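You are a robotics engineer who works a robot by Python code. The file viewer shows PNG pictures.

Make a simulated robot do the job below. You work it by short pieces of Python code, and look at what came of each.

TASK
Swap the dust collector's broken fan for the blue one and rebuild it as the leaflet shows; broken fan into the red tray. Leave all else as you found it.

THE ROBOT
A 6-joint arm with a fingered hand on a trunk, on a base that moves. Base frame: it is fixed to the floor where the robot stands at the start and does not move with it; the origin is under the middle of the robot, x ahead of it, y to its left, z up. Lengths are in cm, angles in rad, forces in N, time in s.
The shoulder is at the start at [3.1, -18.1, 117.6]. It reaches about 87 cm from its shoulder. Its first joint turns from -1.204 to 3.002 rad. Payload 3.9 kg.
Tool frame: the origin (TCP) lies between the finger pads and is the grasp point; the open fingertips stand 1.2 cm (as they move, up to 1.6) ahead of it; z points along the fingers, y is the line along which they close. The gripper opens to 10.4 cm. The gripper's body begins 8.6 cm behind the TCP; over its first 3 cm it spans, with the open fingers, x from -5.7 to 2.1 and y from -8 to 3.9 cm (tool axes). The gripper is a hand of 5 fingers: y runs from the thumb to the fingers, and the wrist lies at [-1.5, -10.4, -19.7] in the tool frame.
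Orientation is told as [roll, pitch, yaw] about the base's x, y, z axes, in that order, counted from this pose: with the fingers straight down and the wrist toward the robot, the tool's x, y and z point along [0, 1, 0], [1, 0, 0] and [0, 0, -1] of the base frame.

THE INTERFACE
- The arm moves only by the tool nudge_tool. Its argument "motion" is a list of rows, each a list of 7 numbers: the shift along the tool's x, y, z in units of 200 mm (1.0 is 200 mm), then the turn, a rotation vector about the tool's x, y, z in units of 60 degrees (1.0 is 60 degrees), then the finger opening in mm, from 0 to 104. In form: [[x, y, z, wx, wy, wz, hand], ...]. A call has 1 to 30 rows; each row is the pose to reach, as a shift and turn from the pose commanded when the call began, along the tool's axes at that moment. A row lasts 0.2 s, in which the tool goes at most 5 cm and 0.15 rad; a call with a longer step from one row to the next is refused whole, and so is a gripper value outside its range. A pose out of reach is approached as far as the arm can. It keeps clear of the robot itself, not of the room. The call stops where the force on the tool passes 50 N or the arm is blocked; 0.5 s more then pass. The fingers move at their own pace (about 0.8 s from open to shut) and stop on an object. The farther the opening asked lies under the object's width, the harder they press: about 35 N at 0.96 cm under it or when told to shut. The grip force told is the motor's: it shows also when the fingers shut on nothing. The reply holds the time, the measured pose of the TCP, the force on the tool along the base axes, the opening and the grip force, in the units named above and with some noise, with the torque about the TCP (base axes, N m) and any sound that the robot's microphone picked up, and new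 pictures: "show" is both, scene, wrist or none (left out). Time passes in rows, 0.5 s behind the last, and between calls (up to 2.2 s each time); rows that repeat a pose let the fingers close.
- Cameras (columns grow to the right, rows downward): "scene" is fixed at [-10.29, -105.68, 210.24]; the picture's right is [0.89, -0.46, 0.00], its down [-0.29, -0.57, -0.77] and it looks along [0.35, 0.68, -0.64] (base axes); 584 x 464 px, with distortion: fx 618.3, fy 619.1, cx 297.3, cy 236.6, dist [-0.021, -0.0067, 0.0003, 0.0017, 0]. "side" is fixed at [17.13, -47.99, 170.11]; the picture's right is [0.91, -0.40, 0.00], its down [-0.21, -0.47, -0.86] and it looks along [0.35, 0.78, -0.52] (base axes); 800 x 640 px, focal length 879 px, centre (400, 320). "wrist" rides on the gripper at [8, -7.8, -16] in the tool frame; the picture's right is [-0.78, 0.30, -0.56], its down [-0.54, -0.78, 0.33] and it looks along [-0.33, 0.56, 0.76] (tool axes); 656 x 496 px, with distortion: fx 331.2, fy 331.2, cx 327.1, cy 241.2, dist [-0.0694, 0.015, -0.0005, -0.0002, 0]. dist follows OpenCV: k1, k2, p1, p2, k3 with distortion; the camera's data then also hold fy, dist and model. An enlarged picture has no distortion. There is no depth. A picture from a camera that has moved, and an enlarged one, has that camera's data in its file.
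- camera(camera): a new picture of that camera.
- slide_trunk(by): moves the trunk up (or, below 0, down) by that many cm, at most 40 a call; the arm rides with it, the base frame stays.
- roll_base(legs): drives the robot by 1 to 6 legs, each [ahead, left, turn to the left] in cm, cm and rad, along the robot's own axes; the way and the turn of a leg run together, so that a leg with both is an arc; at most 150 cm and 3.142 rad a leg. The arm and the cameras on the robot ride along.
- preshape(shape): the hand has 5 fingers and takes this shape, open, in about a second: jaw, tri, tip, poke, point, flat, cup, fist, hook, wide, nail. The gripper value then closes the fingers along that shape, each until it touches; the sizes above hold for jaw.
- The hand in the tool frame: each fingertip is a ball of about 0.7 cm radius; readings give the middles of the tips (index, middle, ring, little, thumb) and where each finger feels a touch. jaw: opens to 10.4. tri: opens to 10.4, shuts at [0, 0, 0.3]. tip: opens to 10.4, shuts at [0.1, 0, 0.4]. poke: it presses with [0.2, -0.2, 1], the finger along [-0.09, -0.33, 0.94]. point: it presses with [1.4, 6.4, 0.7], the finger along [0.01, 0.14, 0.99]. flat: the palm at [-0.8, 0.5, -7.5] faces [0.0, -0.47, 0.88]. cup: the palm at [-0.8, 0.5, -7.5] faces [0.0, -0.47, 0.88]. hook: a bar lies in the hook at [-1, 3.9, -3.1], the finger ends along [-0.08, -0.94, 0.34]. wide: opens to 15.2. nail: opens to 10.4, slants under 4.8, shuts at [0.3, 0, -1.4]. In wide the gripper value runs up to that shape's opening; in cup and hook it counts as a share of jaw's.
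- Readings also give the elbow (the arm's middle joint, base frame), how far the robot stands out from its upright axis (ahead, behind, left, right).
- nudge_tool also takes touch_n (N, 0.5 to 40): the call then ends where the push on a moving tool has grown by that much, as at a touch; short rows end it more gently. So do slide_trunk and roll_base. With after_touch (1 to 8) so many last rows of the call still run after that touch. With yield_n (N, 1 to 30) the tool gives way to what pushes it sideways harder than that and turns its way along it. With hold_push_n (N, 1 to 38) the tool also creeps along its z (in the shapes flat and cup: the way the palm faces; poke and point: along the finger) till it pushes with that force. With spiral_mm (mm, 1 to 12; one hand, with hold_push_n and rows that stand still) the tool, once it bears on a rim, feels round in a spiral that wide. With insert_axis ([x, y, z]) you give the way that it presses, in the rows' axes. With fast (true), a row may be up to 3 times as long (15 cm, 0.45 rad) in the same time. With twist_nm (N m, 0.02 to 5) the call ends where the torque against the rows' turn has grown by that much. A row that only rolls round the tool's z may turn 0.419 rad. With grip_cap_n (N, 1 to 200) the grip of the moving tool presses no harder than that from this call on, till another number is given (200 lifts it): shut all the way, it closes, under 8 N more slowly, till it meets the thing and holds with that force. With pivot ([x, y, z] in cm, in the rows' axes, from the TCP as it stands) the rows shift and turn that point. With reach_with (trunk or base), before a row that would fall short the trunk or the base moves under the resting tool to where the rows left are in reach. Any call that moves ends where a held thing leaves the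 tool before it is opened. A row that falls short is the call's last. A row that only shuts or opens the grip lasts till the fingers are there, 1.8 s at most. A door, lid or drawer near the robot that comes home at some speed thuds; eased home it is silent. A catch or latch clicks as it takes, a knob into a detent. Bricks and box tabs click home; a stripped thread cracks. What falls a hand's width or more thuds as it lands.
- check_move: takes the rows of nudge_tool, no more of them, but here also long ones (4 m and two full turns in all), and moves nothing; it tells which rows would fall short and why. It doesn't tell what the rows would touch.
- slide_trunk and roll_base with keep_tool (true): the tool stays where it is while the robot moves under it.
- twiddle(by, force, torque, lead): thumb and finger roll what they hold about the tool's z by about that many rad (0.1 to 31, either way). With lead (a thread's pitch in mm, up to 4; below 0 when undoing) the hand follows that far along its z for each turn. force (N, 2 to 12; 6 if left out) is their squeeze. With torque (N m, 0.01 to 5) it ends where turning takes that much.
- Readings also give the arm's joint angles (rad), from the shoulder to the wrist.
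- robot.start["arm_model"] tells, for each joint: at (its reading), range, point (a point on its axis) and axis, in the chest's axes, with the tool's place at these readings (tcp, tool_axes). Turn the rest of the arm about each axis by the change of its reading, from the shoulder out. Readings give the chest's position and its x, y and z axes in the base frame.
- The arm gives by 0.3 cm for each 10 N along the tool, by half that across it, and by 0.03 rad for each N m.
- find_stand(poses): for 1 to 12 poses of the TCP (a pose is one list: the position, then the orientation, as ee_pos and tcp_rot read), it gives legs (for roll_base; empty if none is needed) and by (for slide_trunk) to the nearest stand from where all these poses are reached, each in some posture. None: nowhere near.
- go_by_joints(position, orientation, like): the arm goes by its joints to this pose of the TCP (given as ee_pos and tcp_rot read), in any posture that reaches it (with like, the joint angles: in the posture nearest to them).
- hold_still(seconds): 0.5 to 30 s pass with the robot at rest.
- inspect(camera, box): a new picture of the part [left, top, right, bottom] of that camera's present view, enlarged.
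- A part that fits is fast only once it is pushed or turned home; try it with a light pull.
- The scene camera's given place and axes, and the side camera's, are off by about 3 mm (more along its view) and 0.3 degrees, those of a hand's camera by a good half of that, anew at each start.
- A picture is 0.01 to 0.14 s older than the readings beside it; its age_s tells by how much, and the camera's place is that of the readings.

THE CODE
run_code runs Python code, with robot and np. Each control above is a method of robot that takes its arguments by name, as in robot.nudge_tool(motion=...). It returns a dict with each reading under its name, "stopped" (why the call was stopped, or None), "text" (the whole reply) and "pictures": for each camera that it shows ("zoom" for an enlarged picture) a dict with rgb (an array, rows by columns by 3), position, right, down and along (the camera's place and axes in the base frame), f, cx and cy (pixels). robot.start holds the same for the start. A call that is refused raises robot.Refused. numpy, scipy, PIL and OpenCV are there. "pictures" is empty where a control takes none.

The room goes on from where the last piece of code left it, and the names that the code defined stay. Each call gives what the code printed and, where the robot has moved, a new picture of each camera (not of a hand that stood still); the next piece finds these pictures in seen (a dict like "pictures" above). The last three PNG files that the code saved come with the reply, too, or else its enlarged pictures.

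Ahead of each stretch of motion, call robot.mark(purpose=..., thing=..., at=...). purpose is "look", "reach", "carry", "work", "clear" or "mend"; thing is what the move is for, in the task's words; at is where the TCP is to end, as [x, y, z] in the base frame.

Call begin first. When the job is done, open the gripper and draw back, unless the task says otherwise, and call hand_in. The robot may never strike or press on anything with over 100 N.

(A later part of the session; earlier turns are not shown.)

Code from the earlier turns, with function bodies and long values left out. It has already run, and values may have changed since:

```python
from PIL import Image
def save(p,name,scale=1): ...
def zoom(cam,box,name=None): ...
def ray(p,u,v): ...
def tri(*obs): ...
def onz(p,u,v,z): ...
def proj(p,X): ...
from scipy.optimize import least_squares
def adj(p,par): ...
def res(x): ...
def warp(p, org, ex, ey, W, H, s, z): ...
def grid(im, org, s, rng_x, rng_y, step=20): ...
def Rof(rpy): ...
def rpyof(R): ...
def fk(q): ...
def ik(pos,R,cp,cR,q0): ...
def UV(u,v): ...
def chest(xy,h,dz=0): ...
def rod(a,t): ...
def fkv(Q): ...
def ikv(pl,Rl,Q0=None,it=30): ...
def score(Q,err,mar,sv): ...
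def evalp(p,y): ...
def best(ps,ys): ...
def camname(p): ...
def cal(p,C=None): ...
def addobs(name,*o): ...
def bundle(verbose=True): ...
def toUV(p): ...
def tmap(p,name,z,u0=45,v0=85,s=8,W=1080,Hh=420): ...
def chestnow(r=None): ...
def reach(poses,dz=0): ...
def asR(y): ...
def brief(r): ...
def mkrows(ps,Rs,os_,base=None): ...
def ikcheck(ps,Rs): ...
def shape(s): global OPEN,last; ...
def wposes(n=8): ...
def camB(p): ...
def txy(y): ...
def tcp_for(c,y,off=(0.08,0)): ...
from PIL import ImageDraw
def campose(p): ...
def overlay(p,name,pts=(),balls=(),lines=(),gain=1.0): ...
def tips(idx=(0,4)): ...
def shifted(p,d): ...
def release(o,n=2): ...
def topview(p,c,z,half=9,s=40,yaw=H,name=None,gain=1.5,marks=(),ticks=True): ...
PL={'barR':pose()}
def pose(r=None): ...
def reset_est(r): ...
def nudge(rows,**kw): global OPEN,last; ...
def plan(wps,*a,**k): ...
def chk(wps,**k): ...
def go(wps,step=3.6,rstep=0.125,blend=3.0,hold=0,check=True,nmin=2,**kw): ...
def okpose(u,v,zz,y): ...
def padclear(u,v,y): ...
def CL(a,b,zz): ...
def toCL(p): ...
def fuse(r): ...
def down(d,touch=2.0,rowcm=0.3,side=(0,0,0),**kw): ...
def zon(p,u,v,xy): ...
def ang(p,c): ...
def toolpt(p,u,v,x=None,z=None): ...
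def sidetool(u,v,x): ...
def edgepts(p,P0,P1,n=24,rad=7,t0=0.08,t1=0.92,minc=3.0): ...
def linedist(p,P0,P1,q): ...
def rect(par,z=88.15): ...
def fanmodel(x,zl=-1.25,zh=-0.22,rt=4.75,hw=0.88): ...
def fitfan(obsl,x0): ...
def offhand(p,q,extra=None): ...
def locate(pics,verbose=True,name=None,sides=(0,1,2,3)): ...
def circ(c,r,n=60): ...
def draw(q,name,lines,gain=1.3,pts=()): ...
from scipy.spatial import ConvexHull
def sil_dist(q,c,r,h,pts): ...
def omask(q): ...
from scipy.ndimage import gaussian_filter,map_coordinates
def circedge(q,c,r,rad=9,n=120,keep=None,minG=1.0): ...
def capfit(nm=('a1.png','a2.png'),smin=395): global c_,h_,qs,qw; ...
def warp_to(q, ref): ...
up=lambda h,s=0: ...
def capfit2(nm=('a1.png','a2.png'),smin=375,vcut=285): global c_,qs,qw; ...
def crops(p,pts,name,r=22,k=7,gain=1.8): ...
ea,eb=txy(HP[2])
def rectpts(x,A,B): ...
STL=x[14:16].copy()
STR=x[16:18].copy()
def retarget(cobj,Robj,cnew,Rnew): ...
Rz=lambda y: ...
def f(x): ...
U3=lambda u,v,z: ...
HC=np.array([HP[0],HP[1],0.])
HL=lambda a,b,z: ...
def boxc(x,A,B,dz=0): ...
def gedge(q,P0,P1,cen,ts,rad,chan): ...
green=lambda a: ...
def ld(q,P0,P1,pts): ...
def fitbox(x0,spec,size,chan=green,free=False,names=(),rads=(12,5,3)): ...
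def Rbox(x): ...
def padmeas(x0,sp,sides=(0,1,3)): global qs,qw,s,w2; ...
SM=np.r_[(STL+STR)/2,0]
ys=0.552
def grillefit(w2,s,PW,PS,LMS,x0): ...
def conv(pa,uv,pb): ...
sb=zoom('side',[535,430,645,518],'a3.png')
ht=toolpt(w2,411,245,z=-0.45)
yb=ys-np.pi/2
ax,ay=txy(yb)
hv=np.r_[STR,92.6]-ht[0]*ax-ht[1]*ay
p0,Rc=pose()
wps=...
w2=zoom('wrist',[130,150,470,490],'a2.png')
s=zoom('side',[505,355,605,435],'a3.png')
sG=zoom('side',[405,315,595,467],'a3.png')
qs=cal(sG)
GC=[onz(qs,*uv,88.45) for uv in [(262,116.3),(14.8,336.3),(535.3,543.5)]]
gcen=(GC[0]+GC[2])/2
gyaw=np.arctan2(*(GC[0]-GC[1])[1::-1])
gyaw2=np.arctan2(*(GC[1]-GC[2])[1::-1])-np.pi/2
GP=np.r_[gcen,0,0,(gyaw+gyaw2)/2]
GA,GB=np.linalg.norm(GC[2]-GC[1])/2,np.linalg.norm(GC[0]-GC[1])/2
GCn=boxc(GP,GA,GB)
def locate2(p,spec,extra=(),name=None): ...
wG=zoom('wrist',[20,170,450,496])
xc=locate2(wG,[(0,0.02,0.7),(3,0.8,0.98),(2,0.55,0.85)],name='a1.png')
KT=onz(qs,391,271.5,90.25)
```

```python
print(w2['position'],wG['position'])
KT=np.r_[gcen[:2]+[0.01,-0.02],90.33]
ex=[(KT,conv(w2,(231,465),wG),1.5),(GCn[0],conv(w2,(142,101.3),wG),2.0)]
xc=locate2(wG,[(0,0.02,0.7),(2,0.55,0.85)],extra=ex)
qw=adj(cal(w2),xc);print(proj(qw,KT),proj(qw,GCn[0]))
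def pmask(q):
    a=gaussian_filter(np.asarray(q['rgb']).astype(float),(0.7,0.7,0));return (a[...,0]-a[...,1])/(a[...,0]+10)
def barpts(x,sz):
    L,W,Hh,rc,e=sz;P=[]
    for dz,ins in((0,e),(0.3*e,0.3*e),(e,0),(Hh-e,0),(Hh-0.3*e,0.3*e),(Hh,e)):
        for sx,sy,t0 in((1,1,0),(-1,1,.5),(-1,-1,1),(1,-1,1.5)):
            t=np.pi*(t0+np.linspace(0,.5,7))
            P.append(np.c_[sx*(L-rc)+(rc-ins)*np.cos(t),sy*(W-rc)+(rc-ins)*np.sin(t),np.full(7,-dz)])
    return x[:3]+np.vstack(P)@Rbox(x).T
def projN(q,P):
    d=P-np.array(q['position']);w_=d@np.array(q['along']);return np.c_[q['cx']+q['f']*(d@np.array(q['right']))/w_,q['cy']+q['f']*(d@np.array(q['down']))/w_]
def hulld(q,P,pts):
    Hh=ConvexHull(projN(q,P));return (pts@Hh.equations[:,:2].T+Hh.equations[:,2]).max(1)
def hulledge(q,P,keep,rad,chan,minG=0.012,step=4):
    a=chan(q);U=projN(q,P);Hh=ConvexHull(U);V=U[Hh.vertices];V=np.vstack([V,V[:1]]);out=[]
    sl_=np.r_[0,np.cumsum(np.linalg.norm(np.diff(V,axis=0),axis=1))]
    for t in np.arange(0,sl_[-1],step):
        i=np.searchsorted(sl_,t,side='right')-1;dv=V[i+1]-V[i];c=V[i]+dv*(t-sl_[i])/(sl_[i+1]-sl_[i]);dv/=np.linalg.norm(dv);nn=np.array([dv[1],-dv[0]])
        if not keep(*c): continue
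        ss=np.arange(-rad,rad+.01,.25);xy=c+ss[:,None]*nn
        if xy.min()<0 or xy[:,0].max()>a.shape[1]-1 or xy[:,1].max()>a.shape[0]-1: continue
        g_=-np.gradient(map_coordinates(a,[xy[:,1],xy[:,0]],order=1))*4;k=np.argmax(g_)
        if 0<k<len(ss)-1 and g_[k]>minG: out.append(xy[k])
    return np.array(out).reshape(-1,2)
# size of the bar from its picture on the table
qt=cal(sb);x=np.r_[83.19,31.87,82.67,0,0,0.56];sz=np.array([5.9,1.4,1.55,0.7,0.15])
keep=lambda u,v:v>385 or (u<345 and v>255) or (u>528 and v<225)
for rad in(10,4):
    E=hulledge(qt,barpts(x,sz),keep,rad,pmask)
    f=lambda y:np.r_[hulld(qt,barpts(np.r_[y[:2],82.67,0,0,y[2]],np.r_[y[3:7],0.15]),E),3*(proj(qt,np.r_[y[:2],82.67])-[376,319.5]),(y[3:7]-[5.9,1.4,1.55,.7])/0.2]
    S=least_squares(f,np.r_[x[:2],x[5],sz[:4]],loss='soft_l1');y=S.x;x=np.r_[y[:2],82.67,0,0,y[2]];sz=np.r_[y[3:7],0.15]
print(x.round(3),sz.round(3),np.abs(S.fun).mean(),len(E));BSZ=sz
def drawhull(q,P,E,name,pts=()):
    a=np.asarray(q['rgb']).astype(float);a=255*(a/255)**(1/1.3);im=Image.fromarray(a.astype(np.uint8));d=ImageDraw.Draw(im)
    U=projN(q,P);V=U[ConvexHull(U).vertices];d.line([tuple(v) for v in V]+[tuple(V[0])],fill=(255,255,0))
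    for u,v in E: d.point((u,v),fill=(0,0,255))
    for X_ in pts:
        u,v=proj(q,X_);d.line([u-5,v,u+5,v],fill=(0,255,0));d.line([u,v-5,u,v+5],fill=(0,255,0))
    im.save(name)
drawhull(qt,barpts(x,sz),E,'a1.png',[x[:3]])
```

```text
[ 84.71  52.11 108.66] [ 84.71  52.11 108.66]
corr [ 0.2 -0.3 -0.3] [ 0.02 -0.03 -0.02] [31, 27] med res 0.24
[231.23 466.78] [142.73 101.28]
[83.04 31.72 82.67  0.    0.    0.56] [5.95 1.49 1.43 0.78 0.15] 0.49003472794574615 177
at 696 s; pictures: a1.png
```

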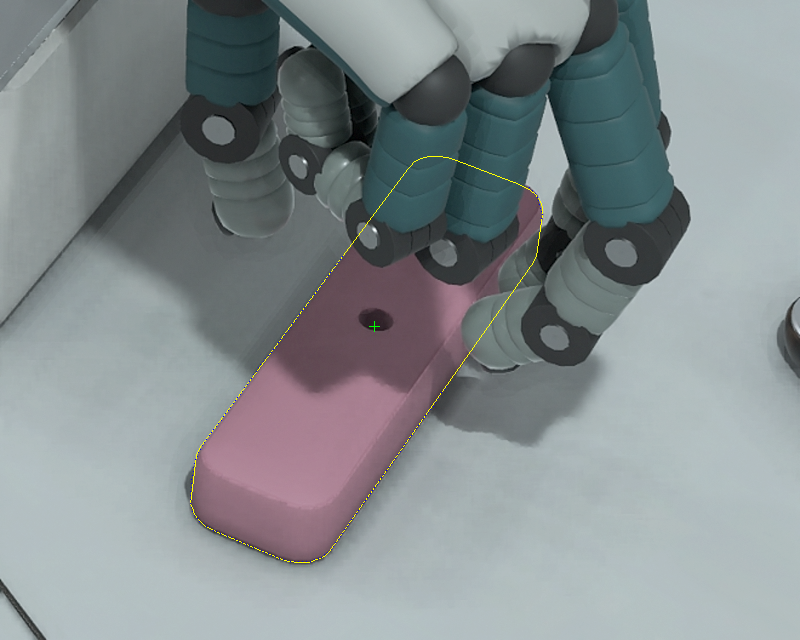

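```python
x=np.r_[83.19,31.87,82.52,0,0,0.56]
for rad in(6,3):
    E=hulledge(qt,barpts(x,sz),keep,rad,pmask)
    f=lambda y:np.r_[hulld(qt,barpts(np.r_[y[:2],82.67-y[7],0,0,y[2]],np.r_[y[3:7],0.15]),E),3*(proj(qt,np.r_[y[:2],82.67])-[376,319.5]),(y[3:7]-[5.9,1.4,1.55,.7])/0.2]
    S=least_squares(f,np.r_[x[:2],x[5],sz[:4],0.15],loss='soft_l1');y=S.x;x=np.r_[y[:2],82.67-y[7],0,0,y[2]];sz=np.r_[y[3:7],0.15]
print(x.round(3),sz.round(3),y[7],np.abs(S.fun).mean(),len(E));BSZ=sz;BHZ=y[7]
def barfit(qw,qs,kw,ks,holew,x0,St,holes=None):
    x=x0.copy()
    for rad in(14,6,3):
        Ew=hulledge(qw,barpts(x,BSZ),kw,rad*0.7,pmask);Es=hulledge(qs,barpts(x,BSZ),ks,rad,pmask)
        def f(y):
            P=barpts(y,BSZ);hh=y[:3]+Rbox(y)@[0,0,BHZ]
            r=[hulld(qw,P,Ew)*1.5,hulld(qs,P,Es),6*(proj(qw,hh)-holew),y[3:5]/0.02]
            if holes is not None: r.append(4*(proj(qs,hh)-holes))
            return np.concatenate(r)
        S=least_squares(f,x,loss='soft_l1');x=S.x
    bot=x[:3]+Rbox(x)@[0,0,-BSZ[2]];d=bot-np.r_[St,91.0]
    print('bar',x.round(3).tolist(),'res',np.abs(S.fun).mean().round(2),len(Ew),len(Es),'bottom-stud a,b,z',round(d@ea,3),round(d@eb,3),round(d[2],2))
    drawhull(qw,barpts(x,BSZ),Ew,'a1.png',[x[:3]+Rbox(x)@[0,0,BHZ]]);drawhull(qs,barpts(x,BSZ),Es,'a2.png',[bot,np.r_[St,91.0],np.r_[St,88.45]])
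    return x,bot
qs=cal(s)
BX,bot=barfit(qw,qs,lambda u,v:(v<165 and u<335) or (u<235 and v<215),lambda u,v:(v>365 and u<400) or (u<240 and v>280),np.array([359.7,213.2]),np.r_[STR,92.9,0,0,ys],STR)
```

```text
[83.18 31.89 82.44  0.    0.    0.56] [6.   1.51 1.34 0.82 0.15] 0.23440781467791685 0.3059232580021977 176
bar [82.087, 41.399, 92.842, 0.017, 0.029, 0.536] res 0.72 55 111 bottom-stud a,b,z 0.119 -0.036 0.5
at 696 s; pictures: a1.png, a2.png
```

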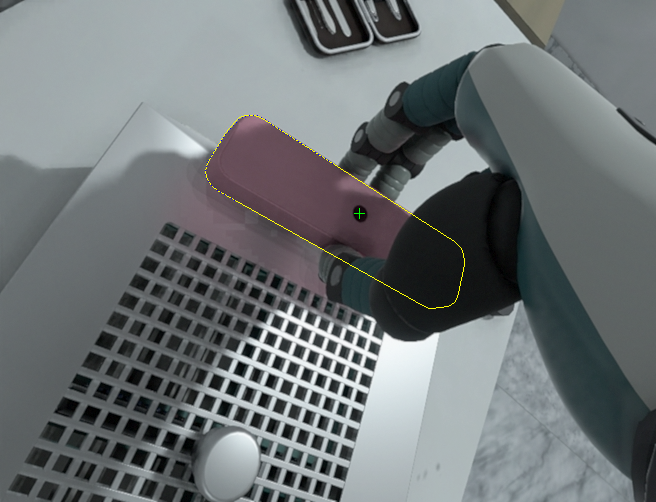

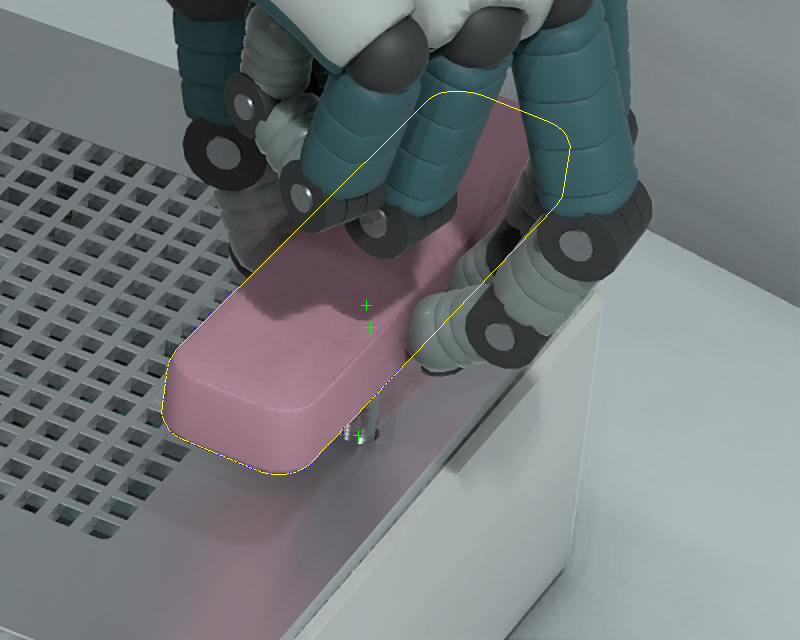

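```python
pn,Rn=retarget(bot,Rz(BX[5]),bot-0.10*ea+0.03*eb,Rz(0.553))
ps=[pn]+[pn-[0,0,d] for d in (0.15,0.3,0.42,0.54,0.66,0.78,0.92,1.1,1.35,1.65,1.95,2.25,2.55,2.75,2.9,3.05,3.2,3.35)]
nudge(mkrows(ps,[Rn]*len(ps),[15]*len(ps)),touch_n=1.7)
w2=zoom('wrist',[130,150,470,490],'a2.png')
s=zoom('side',[505,355,605,435],'a3.png')
```

```text
t 700.6 pos [81.9, 41.2, 89.57] rot [-0.005, 0.004, -1.004] F [0.1, -0.6, 0.6] T [0.0, -0.03, 0.03] open 2.58 grip 10.2 stopped stopped in row 19: the force on the tool changed by as much as was asked; the commanded pose now lies on the row's line, as far along as the tool got
   | touch: [[0.92, 1.49, 0.44], [-0.88, 1.51, 0.34], -, -, [0.09, -1.52, 0.38]]
   | joints allow a turn about the tool's z of: [0.524, -2.269]
   | stopped in row 19: the force on the tool changed by as much as was asked; the commanded pose now lies on the row's line, as far along as the tool got
   est [81.94 41.19 89.57] [-0.004, 0.003, -1.005]
at 701 s; pictures: scene, wrist, side, a2.png, a3.png
```

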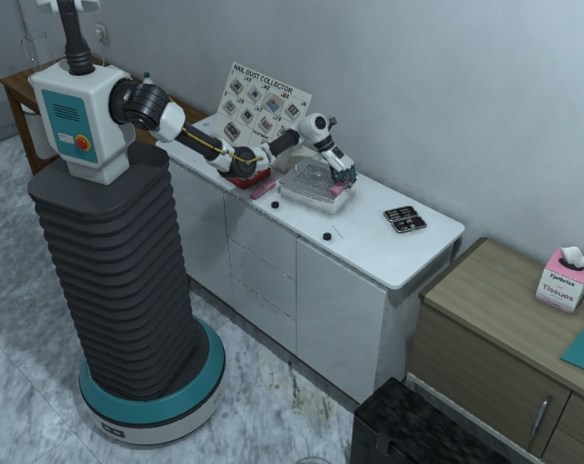

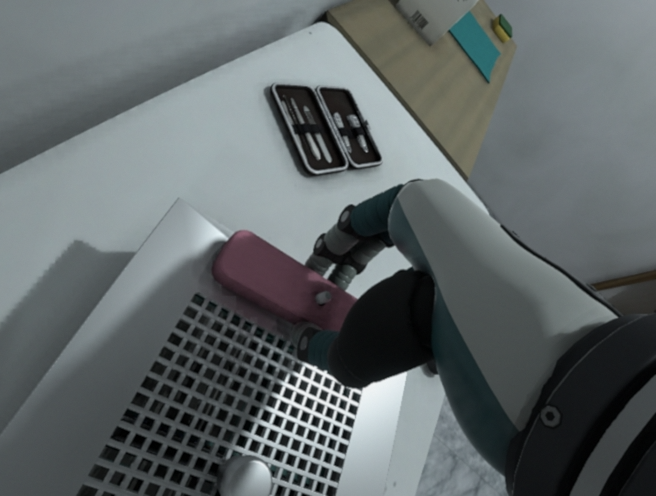

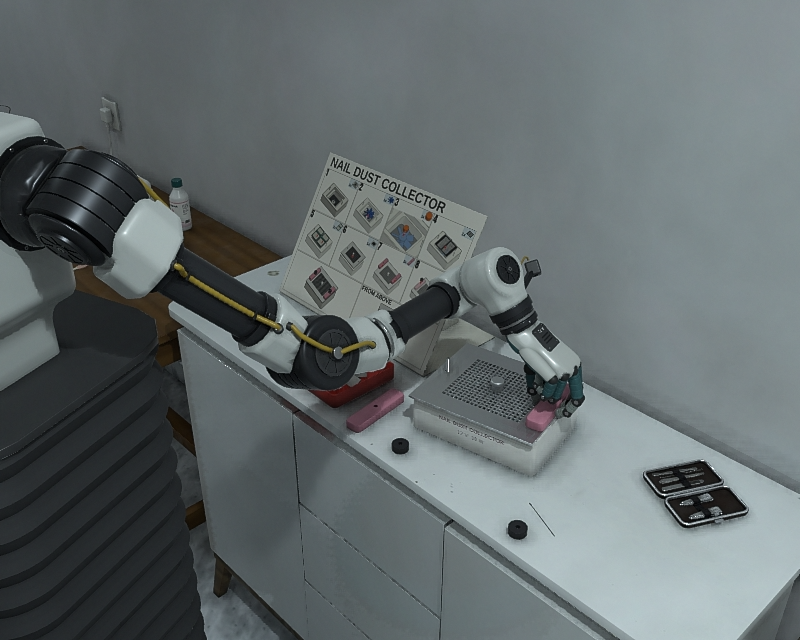

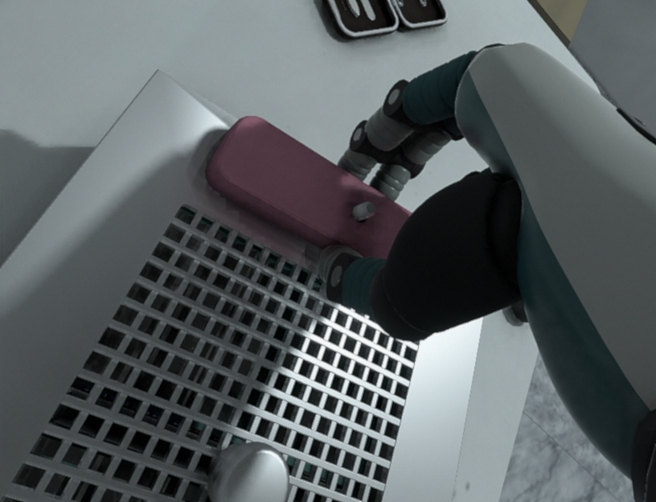

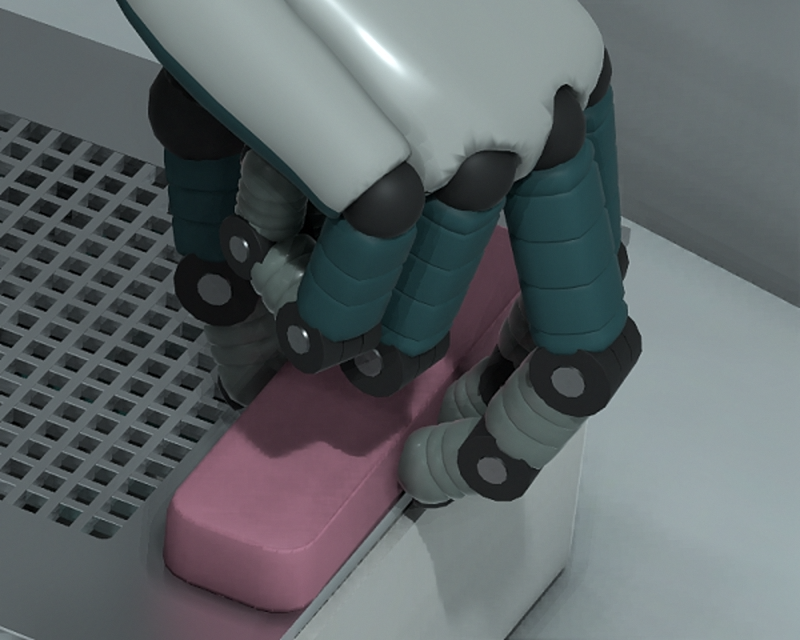

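```python
robot.mark(purpose='clear',thing='right pink bar',at=[81.9,41.2,93.3])
p0,Rc=pose()
nudge(mkrows([p0+[0,0,0.08]]*2,[Rc]*2,[41,41]))
sb=zoom('side',[325,370,425,450],'a3.png')
topview(sb,PL['barL'][0],82.67,half=9,s=45,yaw=0.45,name='a2.png',gain=1.3)
print(toUV(PL['barL'][0]),(PL['barL'][0]-HC)@ea,(PL['barL'][0]-HC)@eb)
```

```text
t 702.1 pos [82.01, 41.21, 89.72] rot [-0.005, 0.003, -1.004] F [0.0, 0.4, 0.4] T [0.01, 0.02, 0.02] open 4.15 grip 0.1 stopped None
   | joints allow a turn about the tool's z of: [0.524, -2.269]
   est [81.99 41.2  89.7 ] [-0.005, 0.003, -1.004]
[ 6.91 22.6 ] 17.790355772215143 -7.96418197282995
at 702 s; pictures: scene, wrist, side, a3.png, a2.png
```

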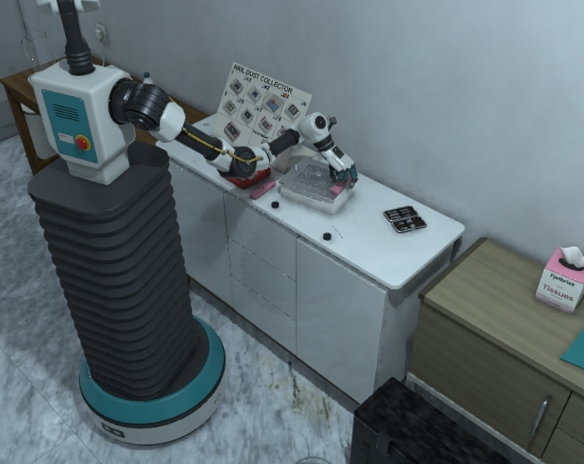

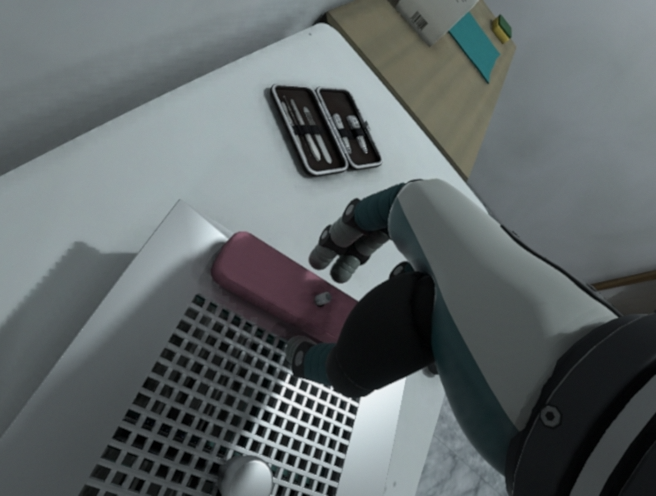

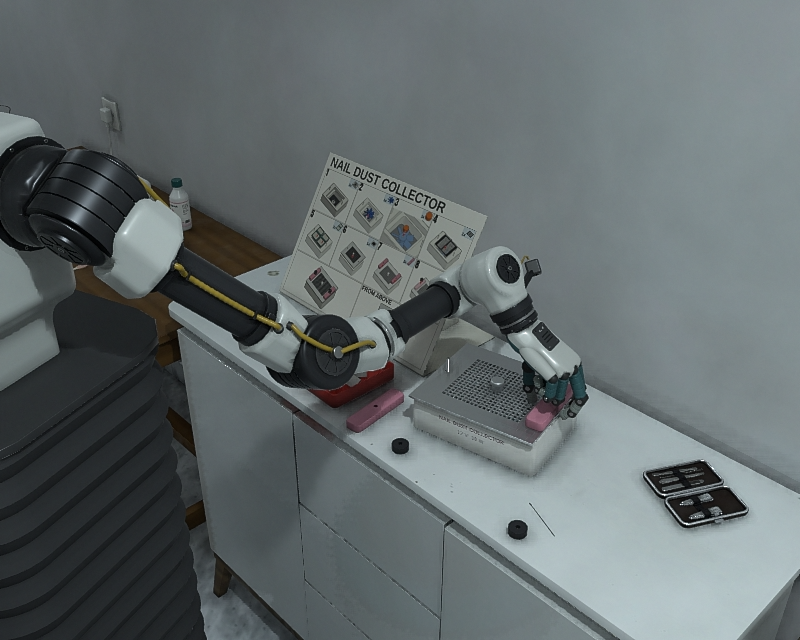

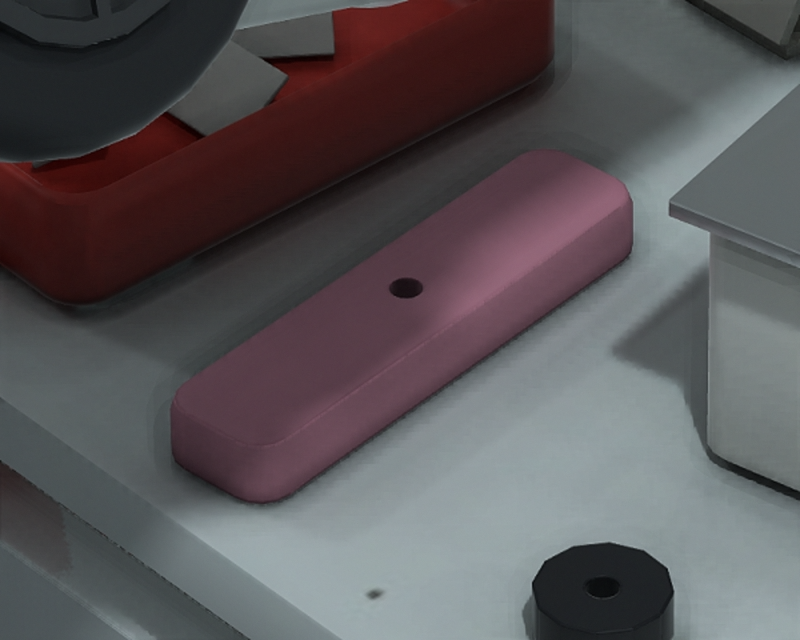

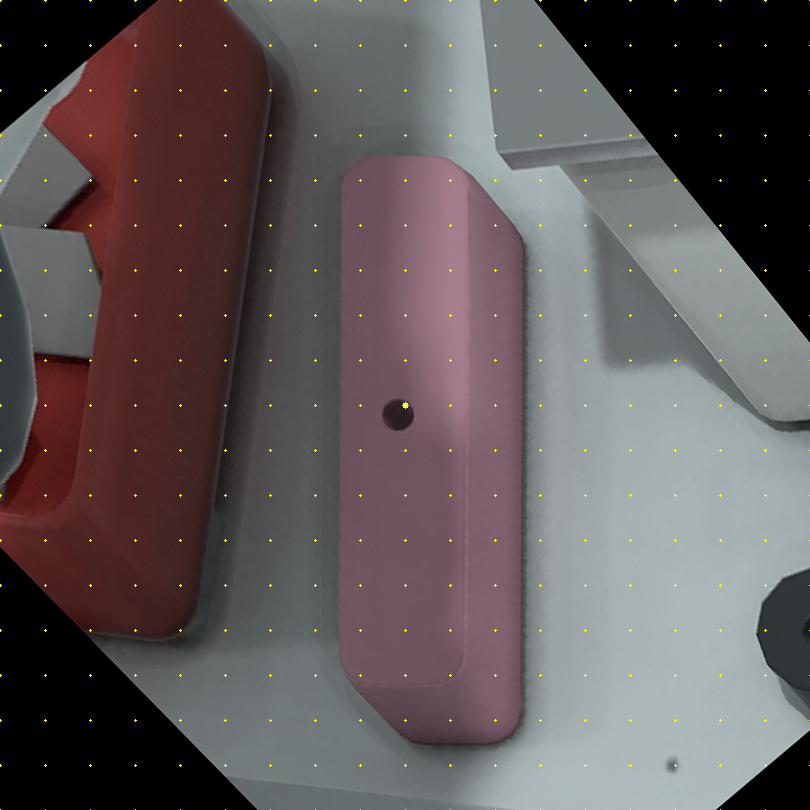

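```python
hbL=onz(cal(sb),406,287.5,82.67);yb=0.445-np.pi/2;ax,ay=txy(yb)
gb=np.r_[hbL[:2],0]+0.1*ay
robot.mark(purpose='reach',thing='left pink bar',at=[float(gb[0]),float(gb[1]),82.35])
p0,Rc=pose()
wps=[(p0+[0,0,2.4],-1.004,41),(HL(-6,-1,93.0),-1.01,41),(HL(8,-3.5,92.8),-1.03,41),(U3(8.5,23.2,91.5),-1.07,40),(gb+[0,0,88.0],yb,40),(gb+[0,0,85.2],yb,40)]
print(chk(wps,step=3.0,rstep=0.125,blend=2.0)['text'])
go(wps,step=3.0,rstep=0.125,blend=2.0)
w2=zoom('wrist',[200,220,390,380],'a2.png')
sb2=zoom('side',[325,370,425,450],'a3.png')
sr=zoom('side',[505,355,605,435],'a1.png')
```

```text
every row is in reach
fingertips at the last pose, as now bent (base frame): [[63.0, 57.9, 84.6], [61.5, 57.2, 84.6], [58.5, 59.6, 90.7], [57.4, 59.3, 91.3], [59.9, 62.7, 84.7]]
t 706.0 pos [61.04, 60.24, 85.31] rot [0.006, -0.004, -1.125] F [0.1, -0.5, -0.6] T [-0.04, 0.01, 0.05] open 4.16 grip 0.2 stopped None
   | joints allow a turn about the tool's z of: [0.349, -0.349]
   est [61.03 60.22 85.3 ] [0.004, -0.003, -1.125]
at 706 s; pictures: scene, wrist, side, a2.png, a3.png, a1.png
```

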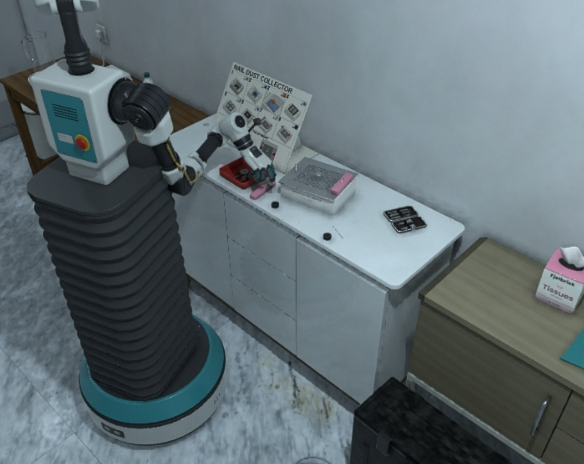

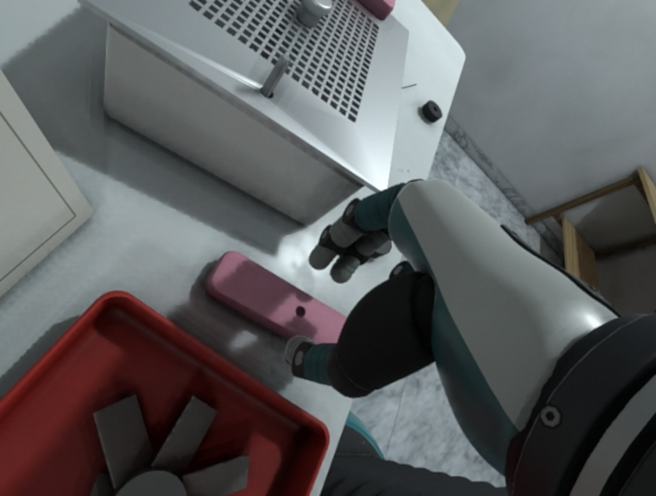

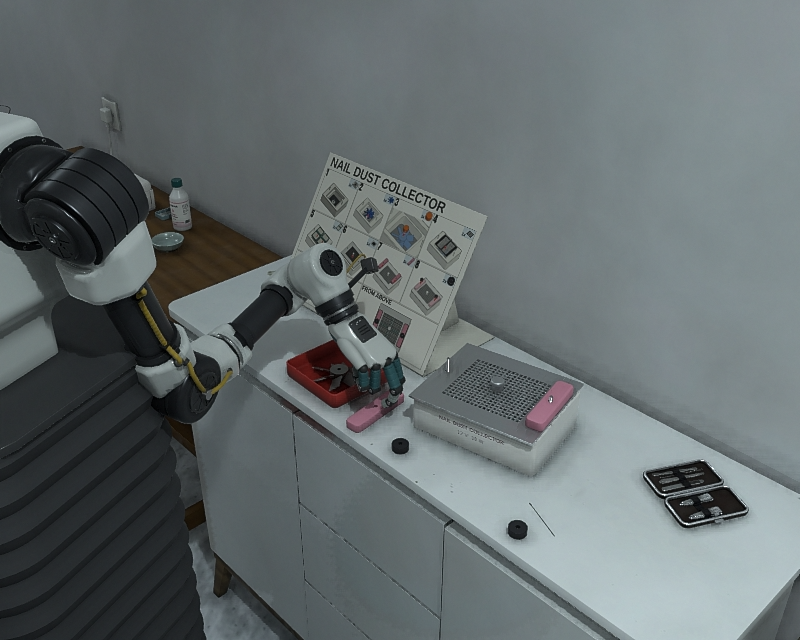

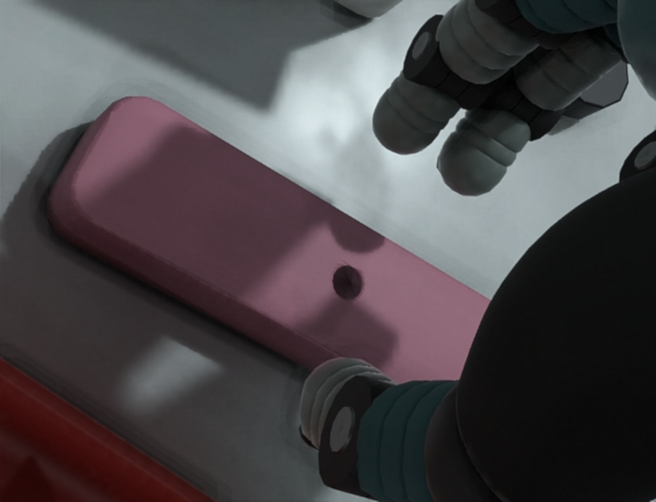

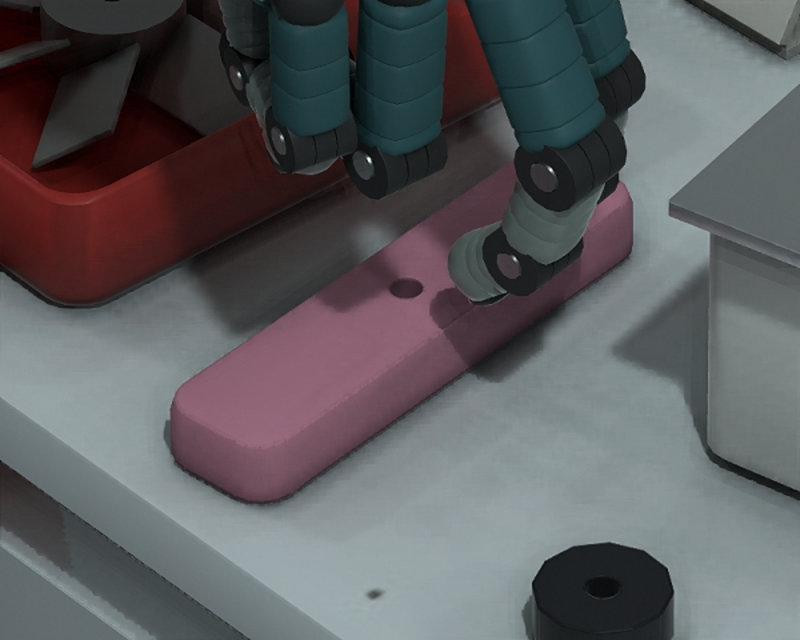

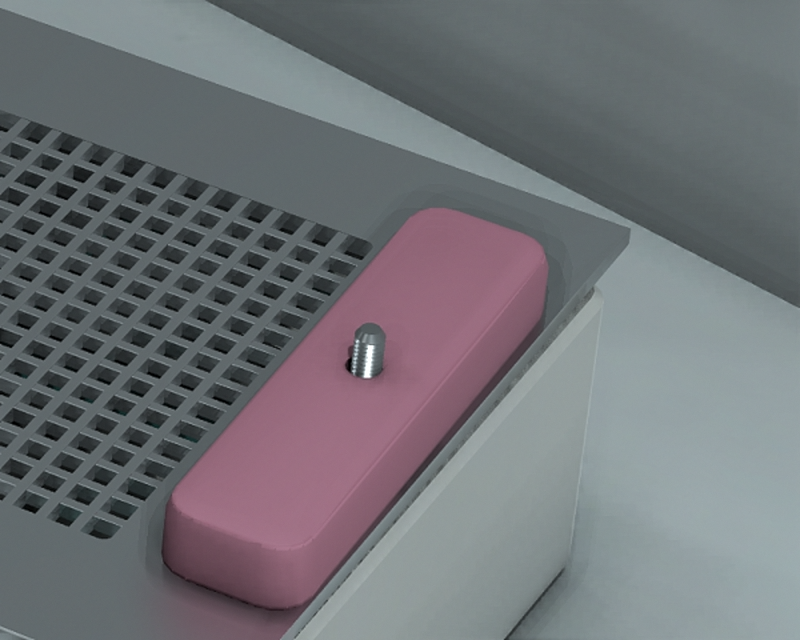

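```python
k3,r_=tri((cal(w2),347,282),(cal(sb2),406,287.5));pp,Rr=campose(w2);print(k3,r_,Rr.T@(k3-pp))
d=k3+0.03*ay-pp;d[2]=0;d=np.clip(d,-0.3,0.3)*0.9
dz=(pp[2]-k3[2])+0.25;print(d,dz)
down(dz,touch=1.8,rowcm=0.4,side=tuple(d))
p0,Rc=pose()
nudge(mkrows([p0]*3,[Rc]*3,[15,15,15]),grip_cap_n=10)
w2=zoom('wrist',[200,220,390,380],'a2.png')
```

```text
[60.99 60.2  82.64] [0.03, 0.03] [-0.06  0.03  2.65]
[-0.   -0.08  0.  ] 2.8975667152628404
t 708.5 pos [61.08, 60.17, 82.24] rot [0.008, -0.003, -1.125] F [-0.1, -0.3, 2.1] T [0.05, 0.01, 0.01] open 4.22 grip 0.1 stopped stopped in row 8: the force on the tool changed by as much as was asked; the commanded pose now lies on the row's line, as far along as the tool got
   | touch: [-, -, -, -, [0.42, -3.2, 1.22]]
   | joints allow a turn about the tool's z of: [0.524, -0.524]
   | stopped in row 8: the force on the tool changed by as much as was asked; the commanded pose now lies on the row's line, as far along as the tool got
   est [61.07 60.16 82.24] [0.006, -0.003, -1.125]
t 710.0 pos [60.96, 60.16, 82.37] rot [0.008, -0.004, -1.125] F [1.3, 1.0, 1.0] T [0.04, 0.0, 0.0] open 2.76 grip 10.1 stopped None
   | mean force: [0.12, -0.04, 1.45]
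   | touch: [[0.8, 1.58, 0.39], [-0.92, 1.5, 0.36], -, -, [0.11, -1.51, 0.44]]
   | joints allow a turn about the tool's z of: [0.524, -0.524]
   est [61.07 60.16 82.24] [0.006, -0.003, -1.125]
at 710 s; pictures: scene, wrist, side, a2.png
```

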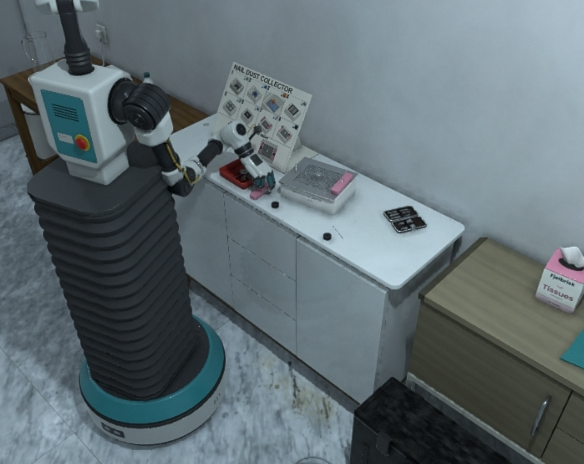

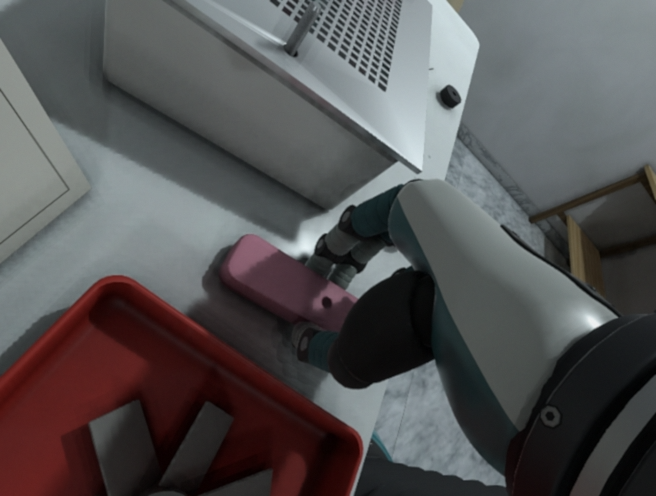

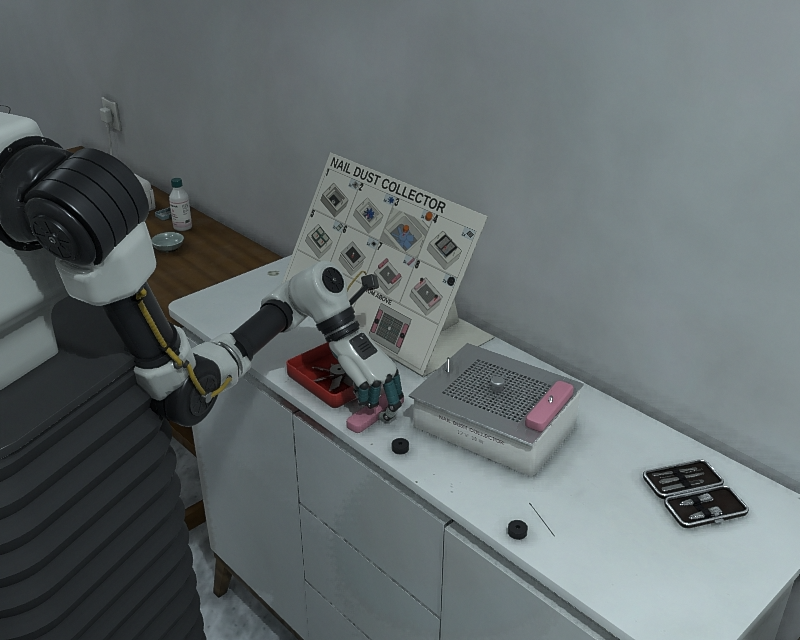

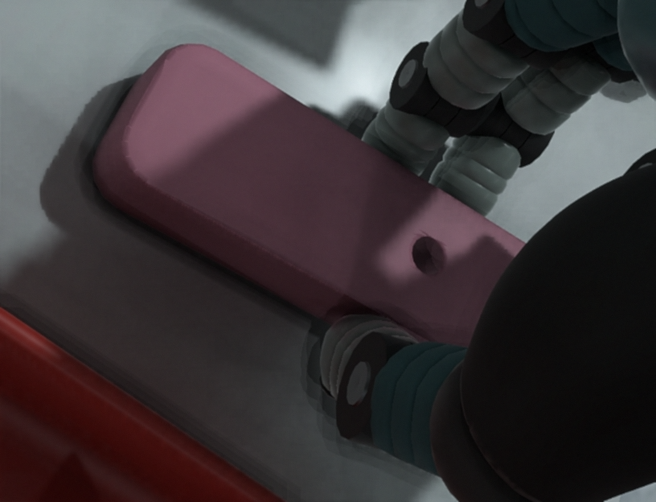

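```python
ht=toolpt(w2,428,256,z=-0.43);print(ht)
yb2=ys+0.008-np.pi/2;ax,ay=txy(yb2)
hv=np.r_[STL,92.6]-ht[0]*ax-ht[1]*ay
robot.mark(purpose='carry',thing='left pink bar',at=[float(hv[0]),float(hv[1]),89.6])
p0,Rc=pose()
wps=[(p0+[0,0,5],yb,None),(U3(8.2,23.0,90.5),-1.07,None),(U3(11.5,21,93.3),-1.03,None),(hv+[0,0,0.8],yb2,None),(hv,yb2,None)]
print(chk(wps,step=2.0,blend=1.5)['text'])
go(wps,step=2.0,blend=1.5,hold=2)
w2=zoom('wrist',[130,150,470,490],'a2.png')
s=zoom('side',[400,325,500,405],'a3.png')
wG=zoom('wrist',[20,0,520,378],'a1.png')
```

```text
[-0.03  0.   -0.43]
every row is in reach
fingertips at the last pose, as now bent (base frame): [[74.3, 55.5, 92.1], [72.9, 54.6, 92.2], [70.1, 56.1, 98.8], [69.1, 55.6, 99.3], [71.5, 58.5, 92.3]]
t 712.9 pos [72.6, 56.92, 92.46] rot [-0.002, -0.001, -1.019] F [0.7, 0.9, -0.2] T [-0.02, 0.0, -0.01] open 2.76 grip 9.9 stopped None
   | mean force: [0.1, -0.19, -0.79]
   | touch: [[0.73, 1.57, 0.41], [-0.84, 1.49, 0.32], -, -, [0.01, -1.39, 0.26]]
   | joints allow a turn about the tool's z of: [0.524, -3.491]
   est [72.59 56.93 92.49] [-0.001, -0.001, -1.016]
at 713 s; pictures: scene, wrist, side, a2.png, a3.png, a1.png
```

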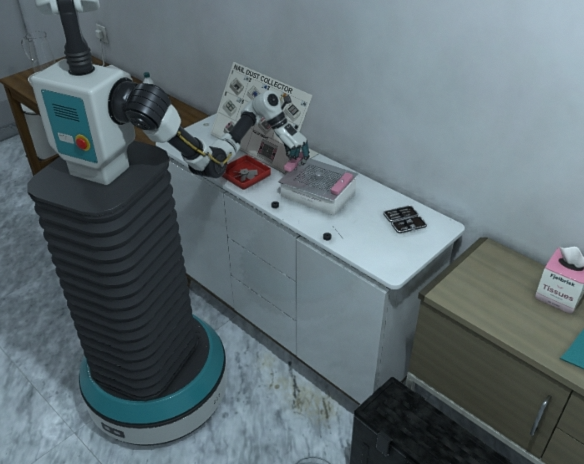

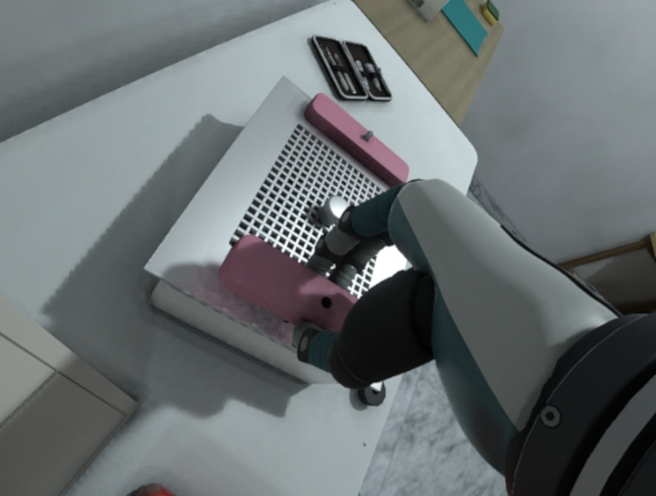

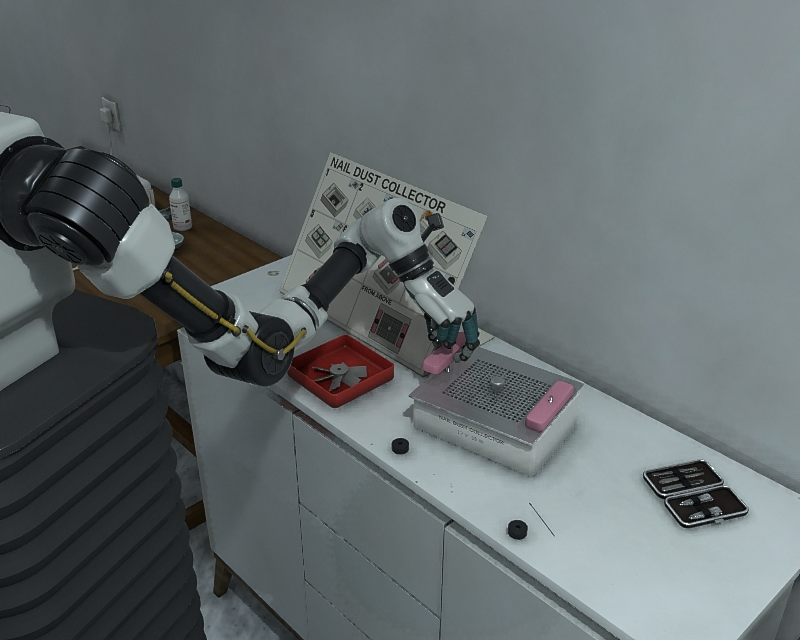

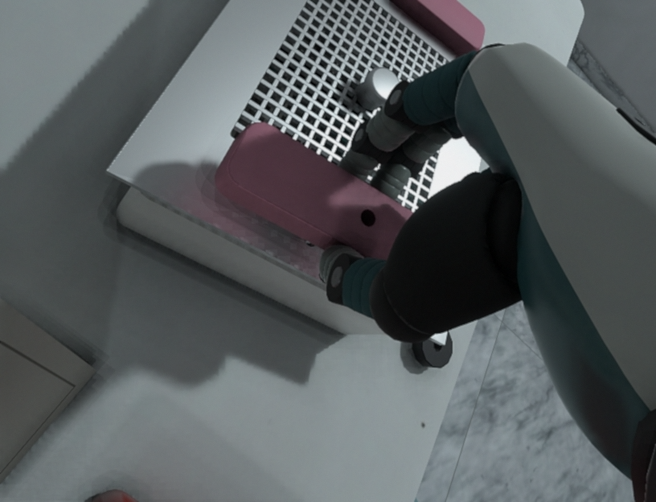

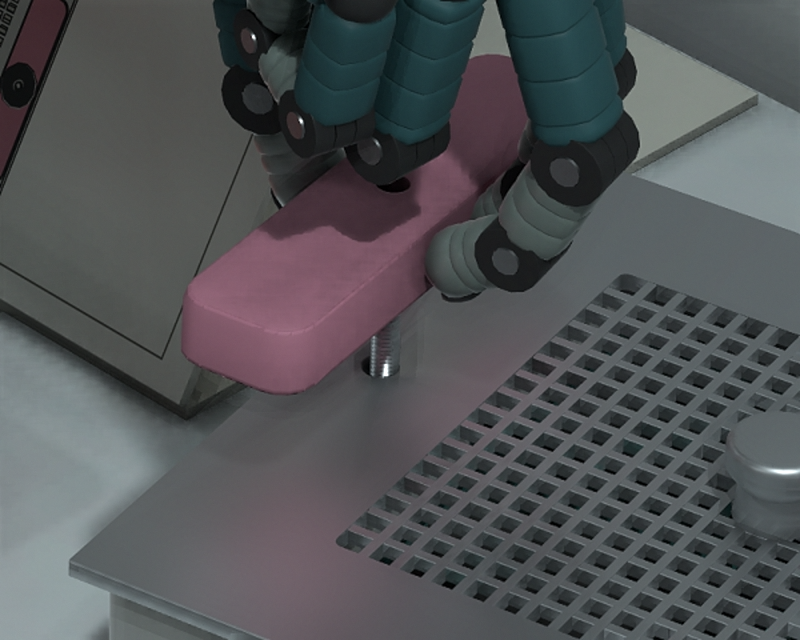

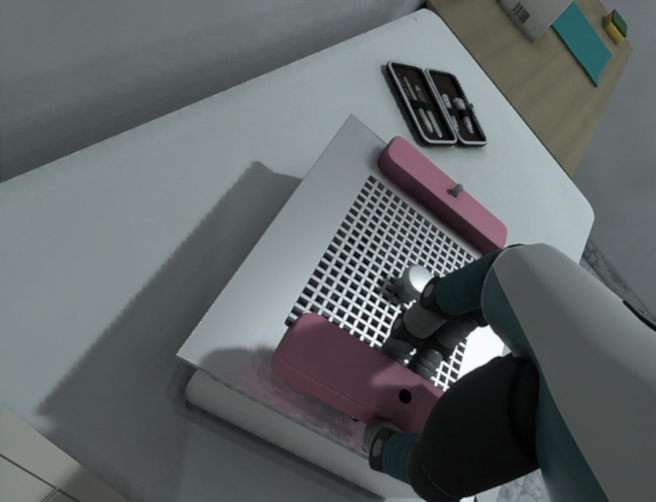

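```python
wG=zoom('wrist',[110,60,450,420])
pts=[proj(cal(wG),X_) for X_ in [GCn[0],GCn[1],GCn[2],np.r_[STR,91.0]]];print(pts)
crops(wG,pts,'a1.png',gain=1.3);crops(s,[(394,184)],'a2.png',gain=1.5);crops(w2,[(368,218)],'a3.png',gain=1.5)
```

```text
[array([336.61,  26.72]), array([144.43, 287.72]), array([466.44, 455.12]), array([456.02, 105.6 ])]
at 713 s; pictures: a1.png, a2.png, a3.png
```

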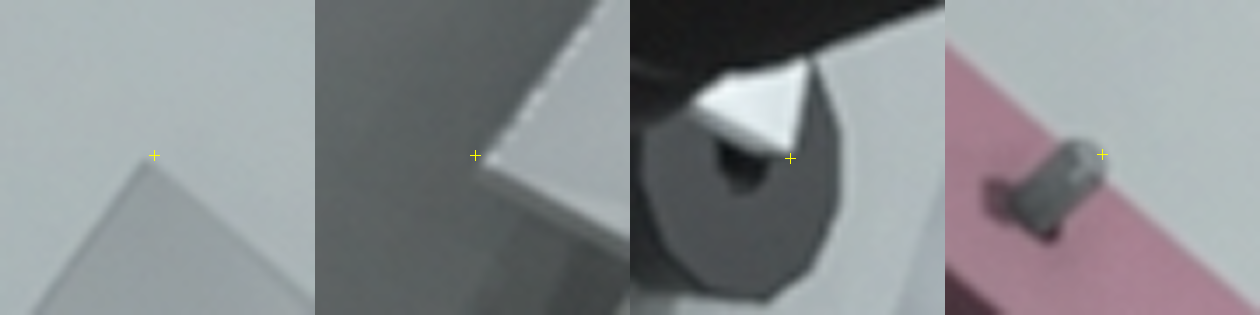

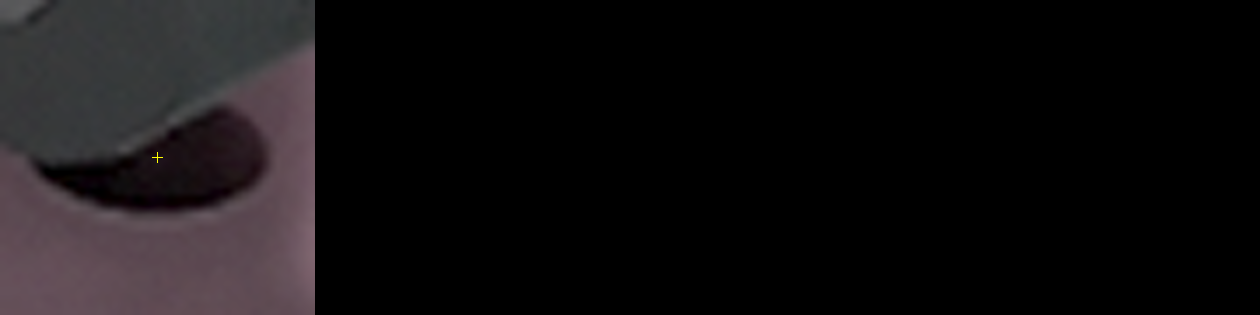

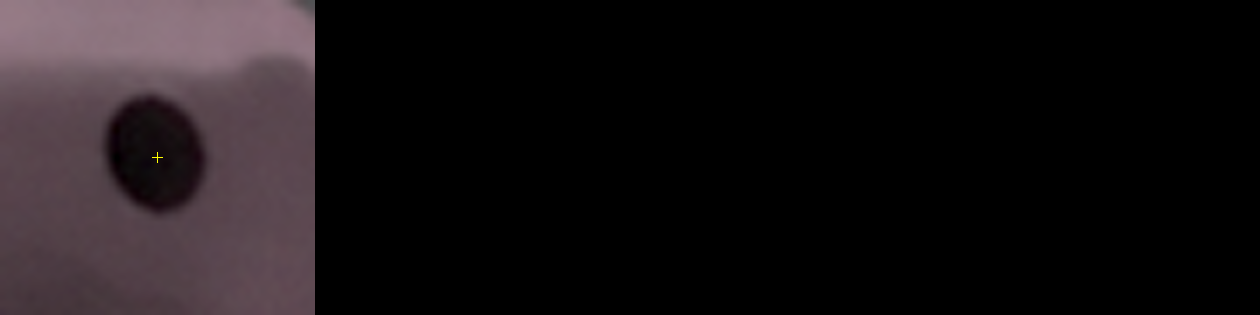

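```python
def lmfit(p,LMS):
    f=lambda y:np.concatenate([(proj(adj(cal(p),y),X_)-uv)/sg_ for X_,uv,sg_ in LMS]+[y[:3]/0.0012,y[3:]/0.12])
    S=least_squares(f,np.zeros(6));print('corr',(S.x[:3]*1000).round(1),S.x[3:].round(3),'res',S.fun[:-6].round(1));return S.x
xc=lmfit(wG,[(GCn[0],(336,27),0.7),(GCn[1],(145.7,288.3),0.7),(GCn[2],(466.7,454.6),0.7),(np.r_[STR,91.0],(453.8,106.2),1.0)])
qw=adj(cal(w2),xc);qs=cal(s)
hh,r_=tri((qw,367.8,217.5),(qs,392.6,181.5));d=hh-np.r_[STL,91];print(hh,r_,d@ea,d@eb,d[2]-1.57)
BX,bot=barfit(qw,qs,lambda u,v:(v<170 and u<335) or (u<235 and v<215),lambda u,v:(v>300 and u<400) or (u<260 and v>220),np.array([367.8,217.5]),np.r_[hh-[0,0,0.23],0,0,ys],STL,holes=np.array([392.6,181.5]))
```

```text
corr [-0.2 -0.3 -1. ] [0.01 0.04 0.06] res [ 0.5  0.6 -0.6 -0.3 -0.6 -0.   1.8 -0.2]
[72.51 56.9  93.03] [0.02, 0.02] -0.046314204101113615 -0.038136888951016454 0.46311667398440926
bar [72.478, 56.862, 92.832, 0.029, 0.046, 0.56] res 1.05 46 105 bottom-stud a,b,z -0.004 -0.124 0.49
at 713 s; pictures: a1.png, a2.png
```

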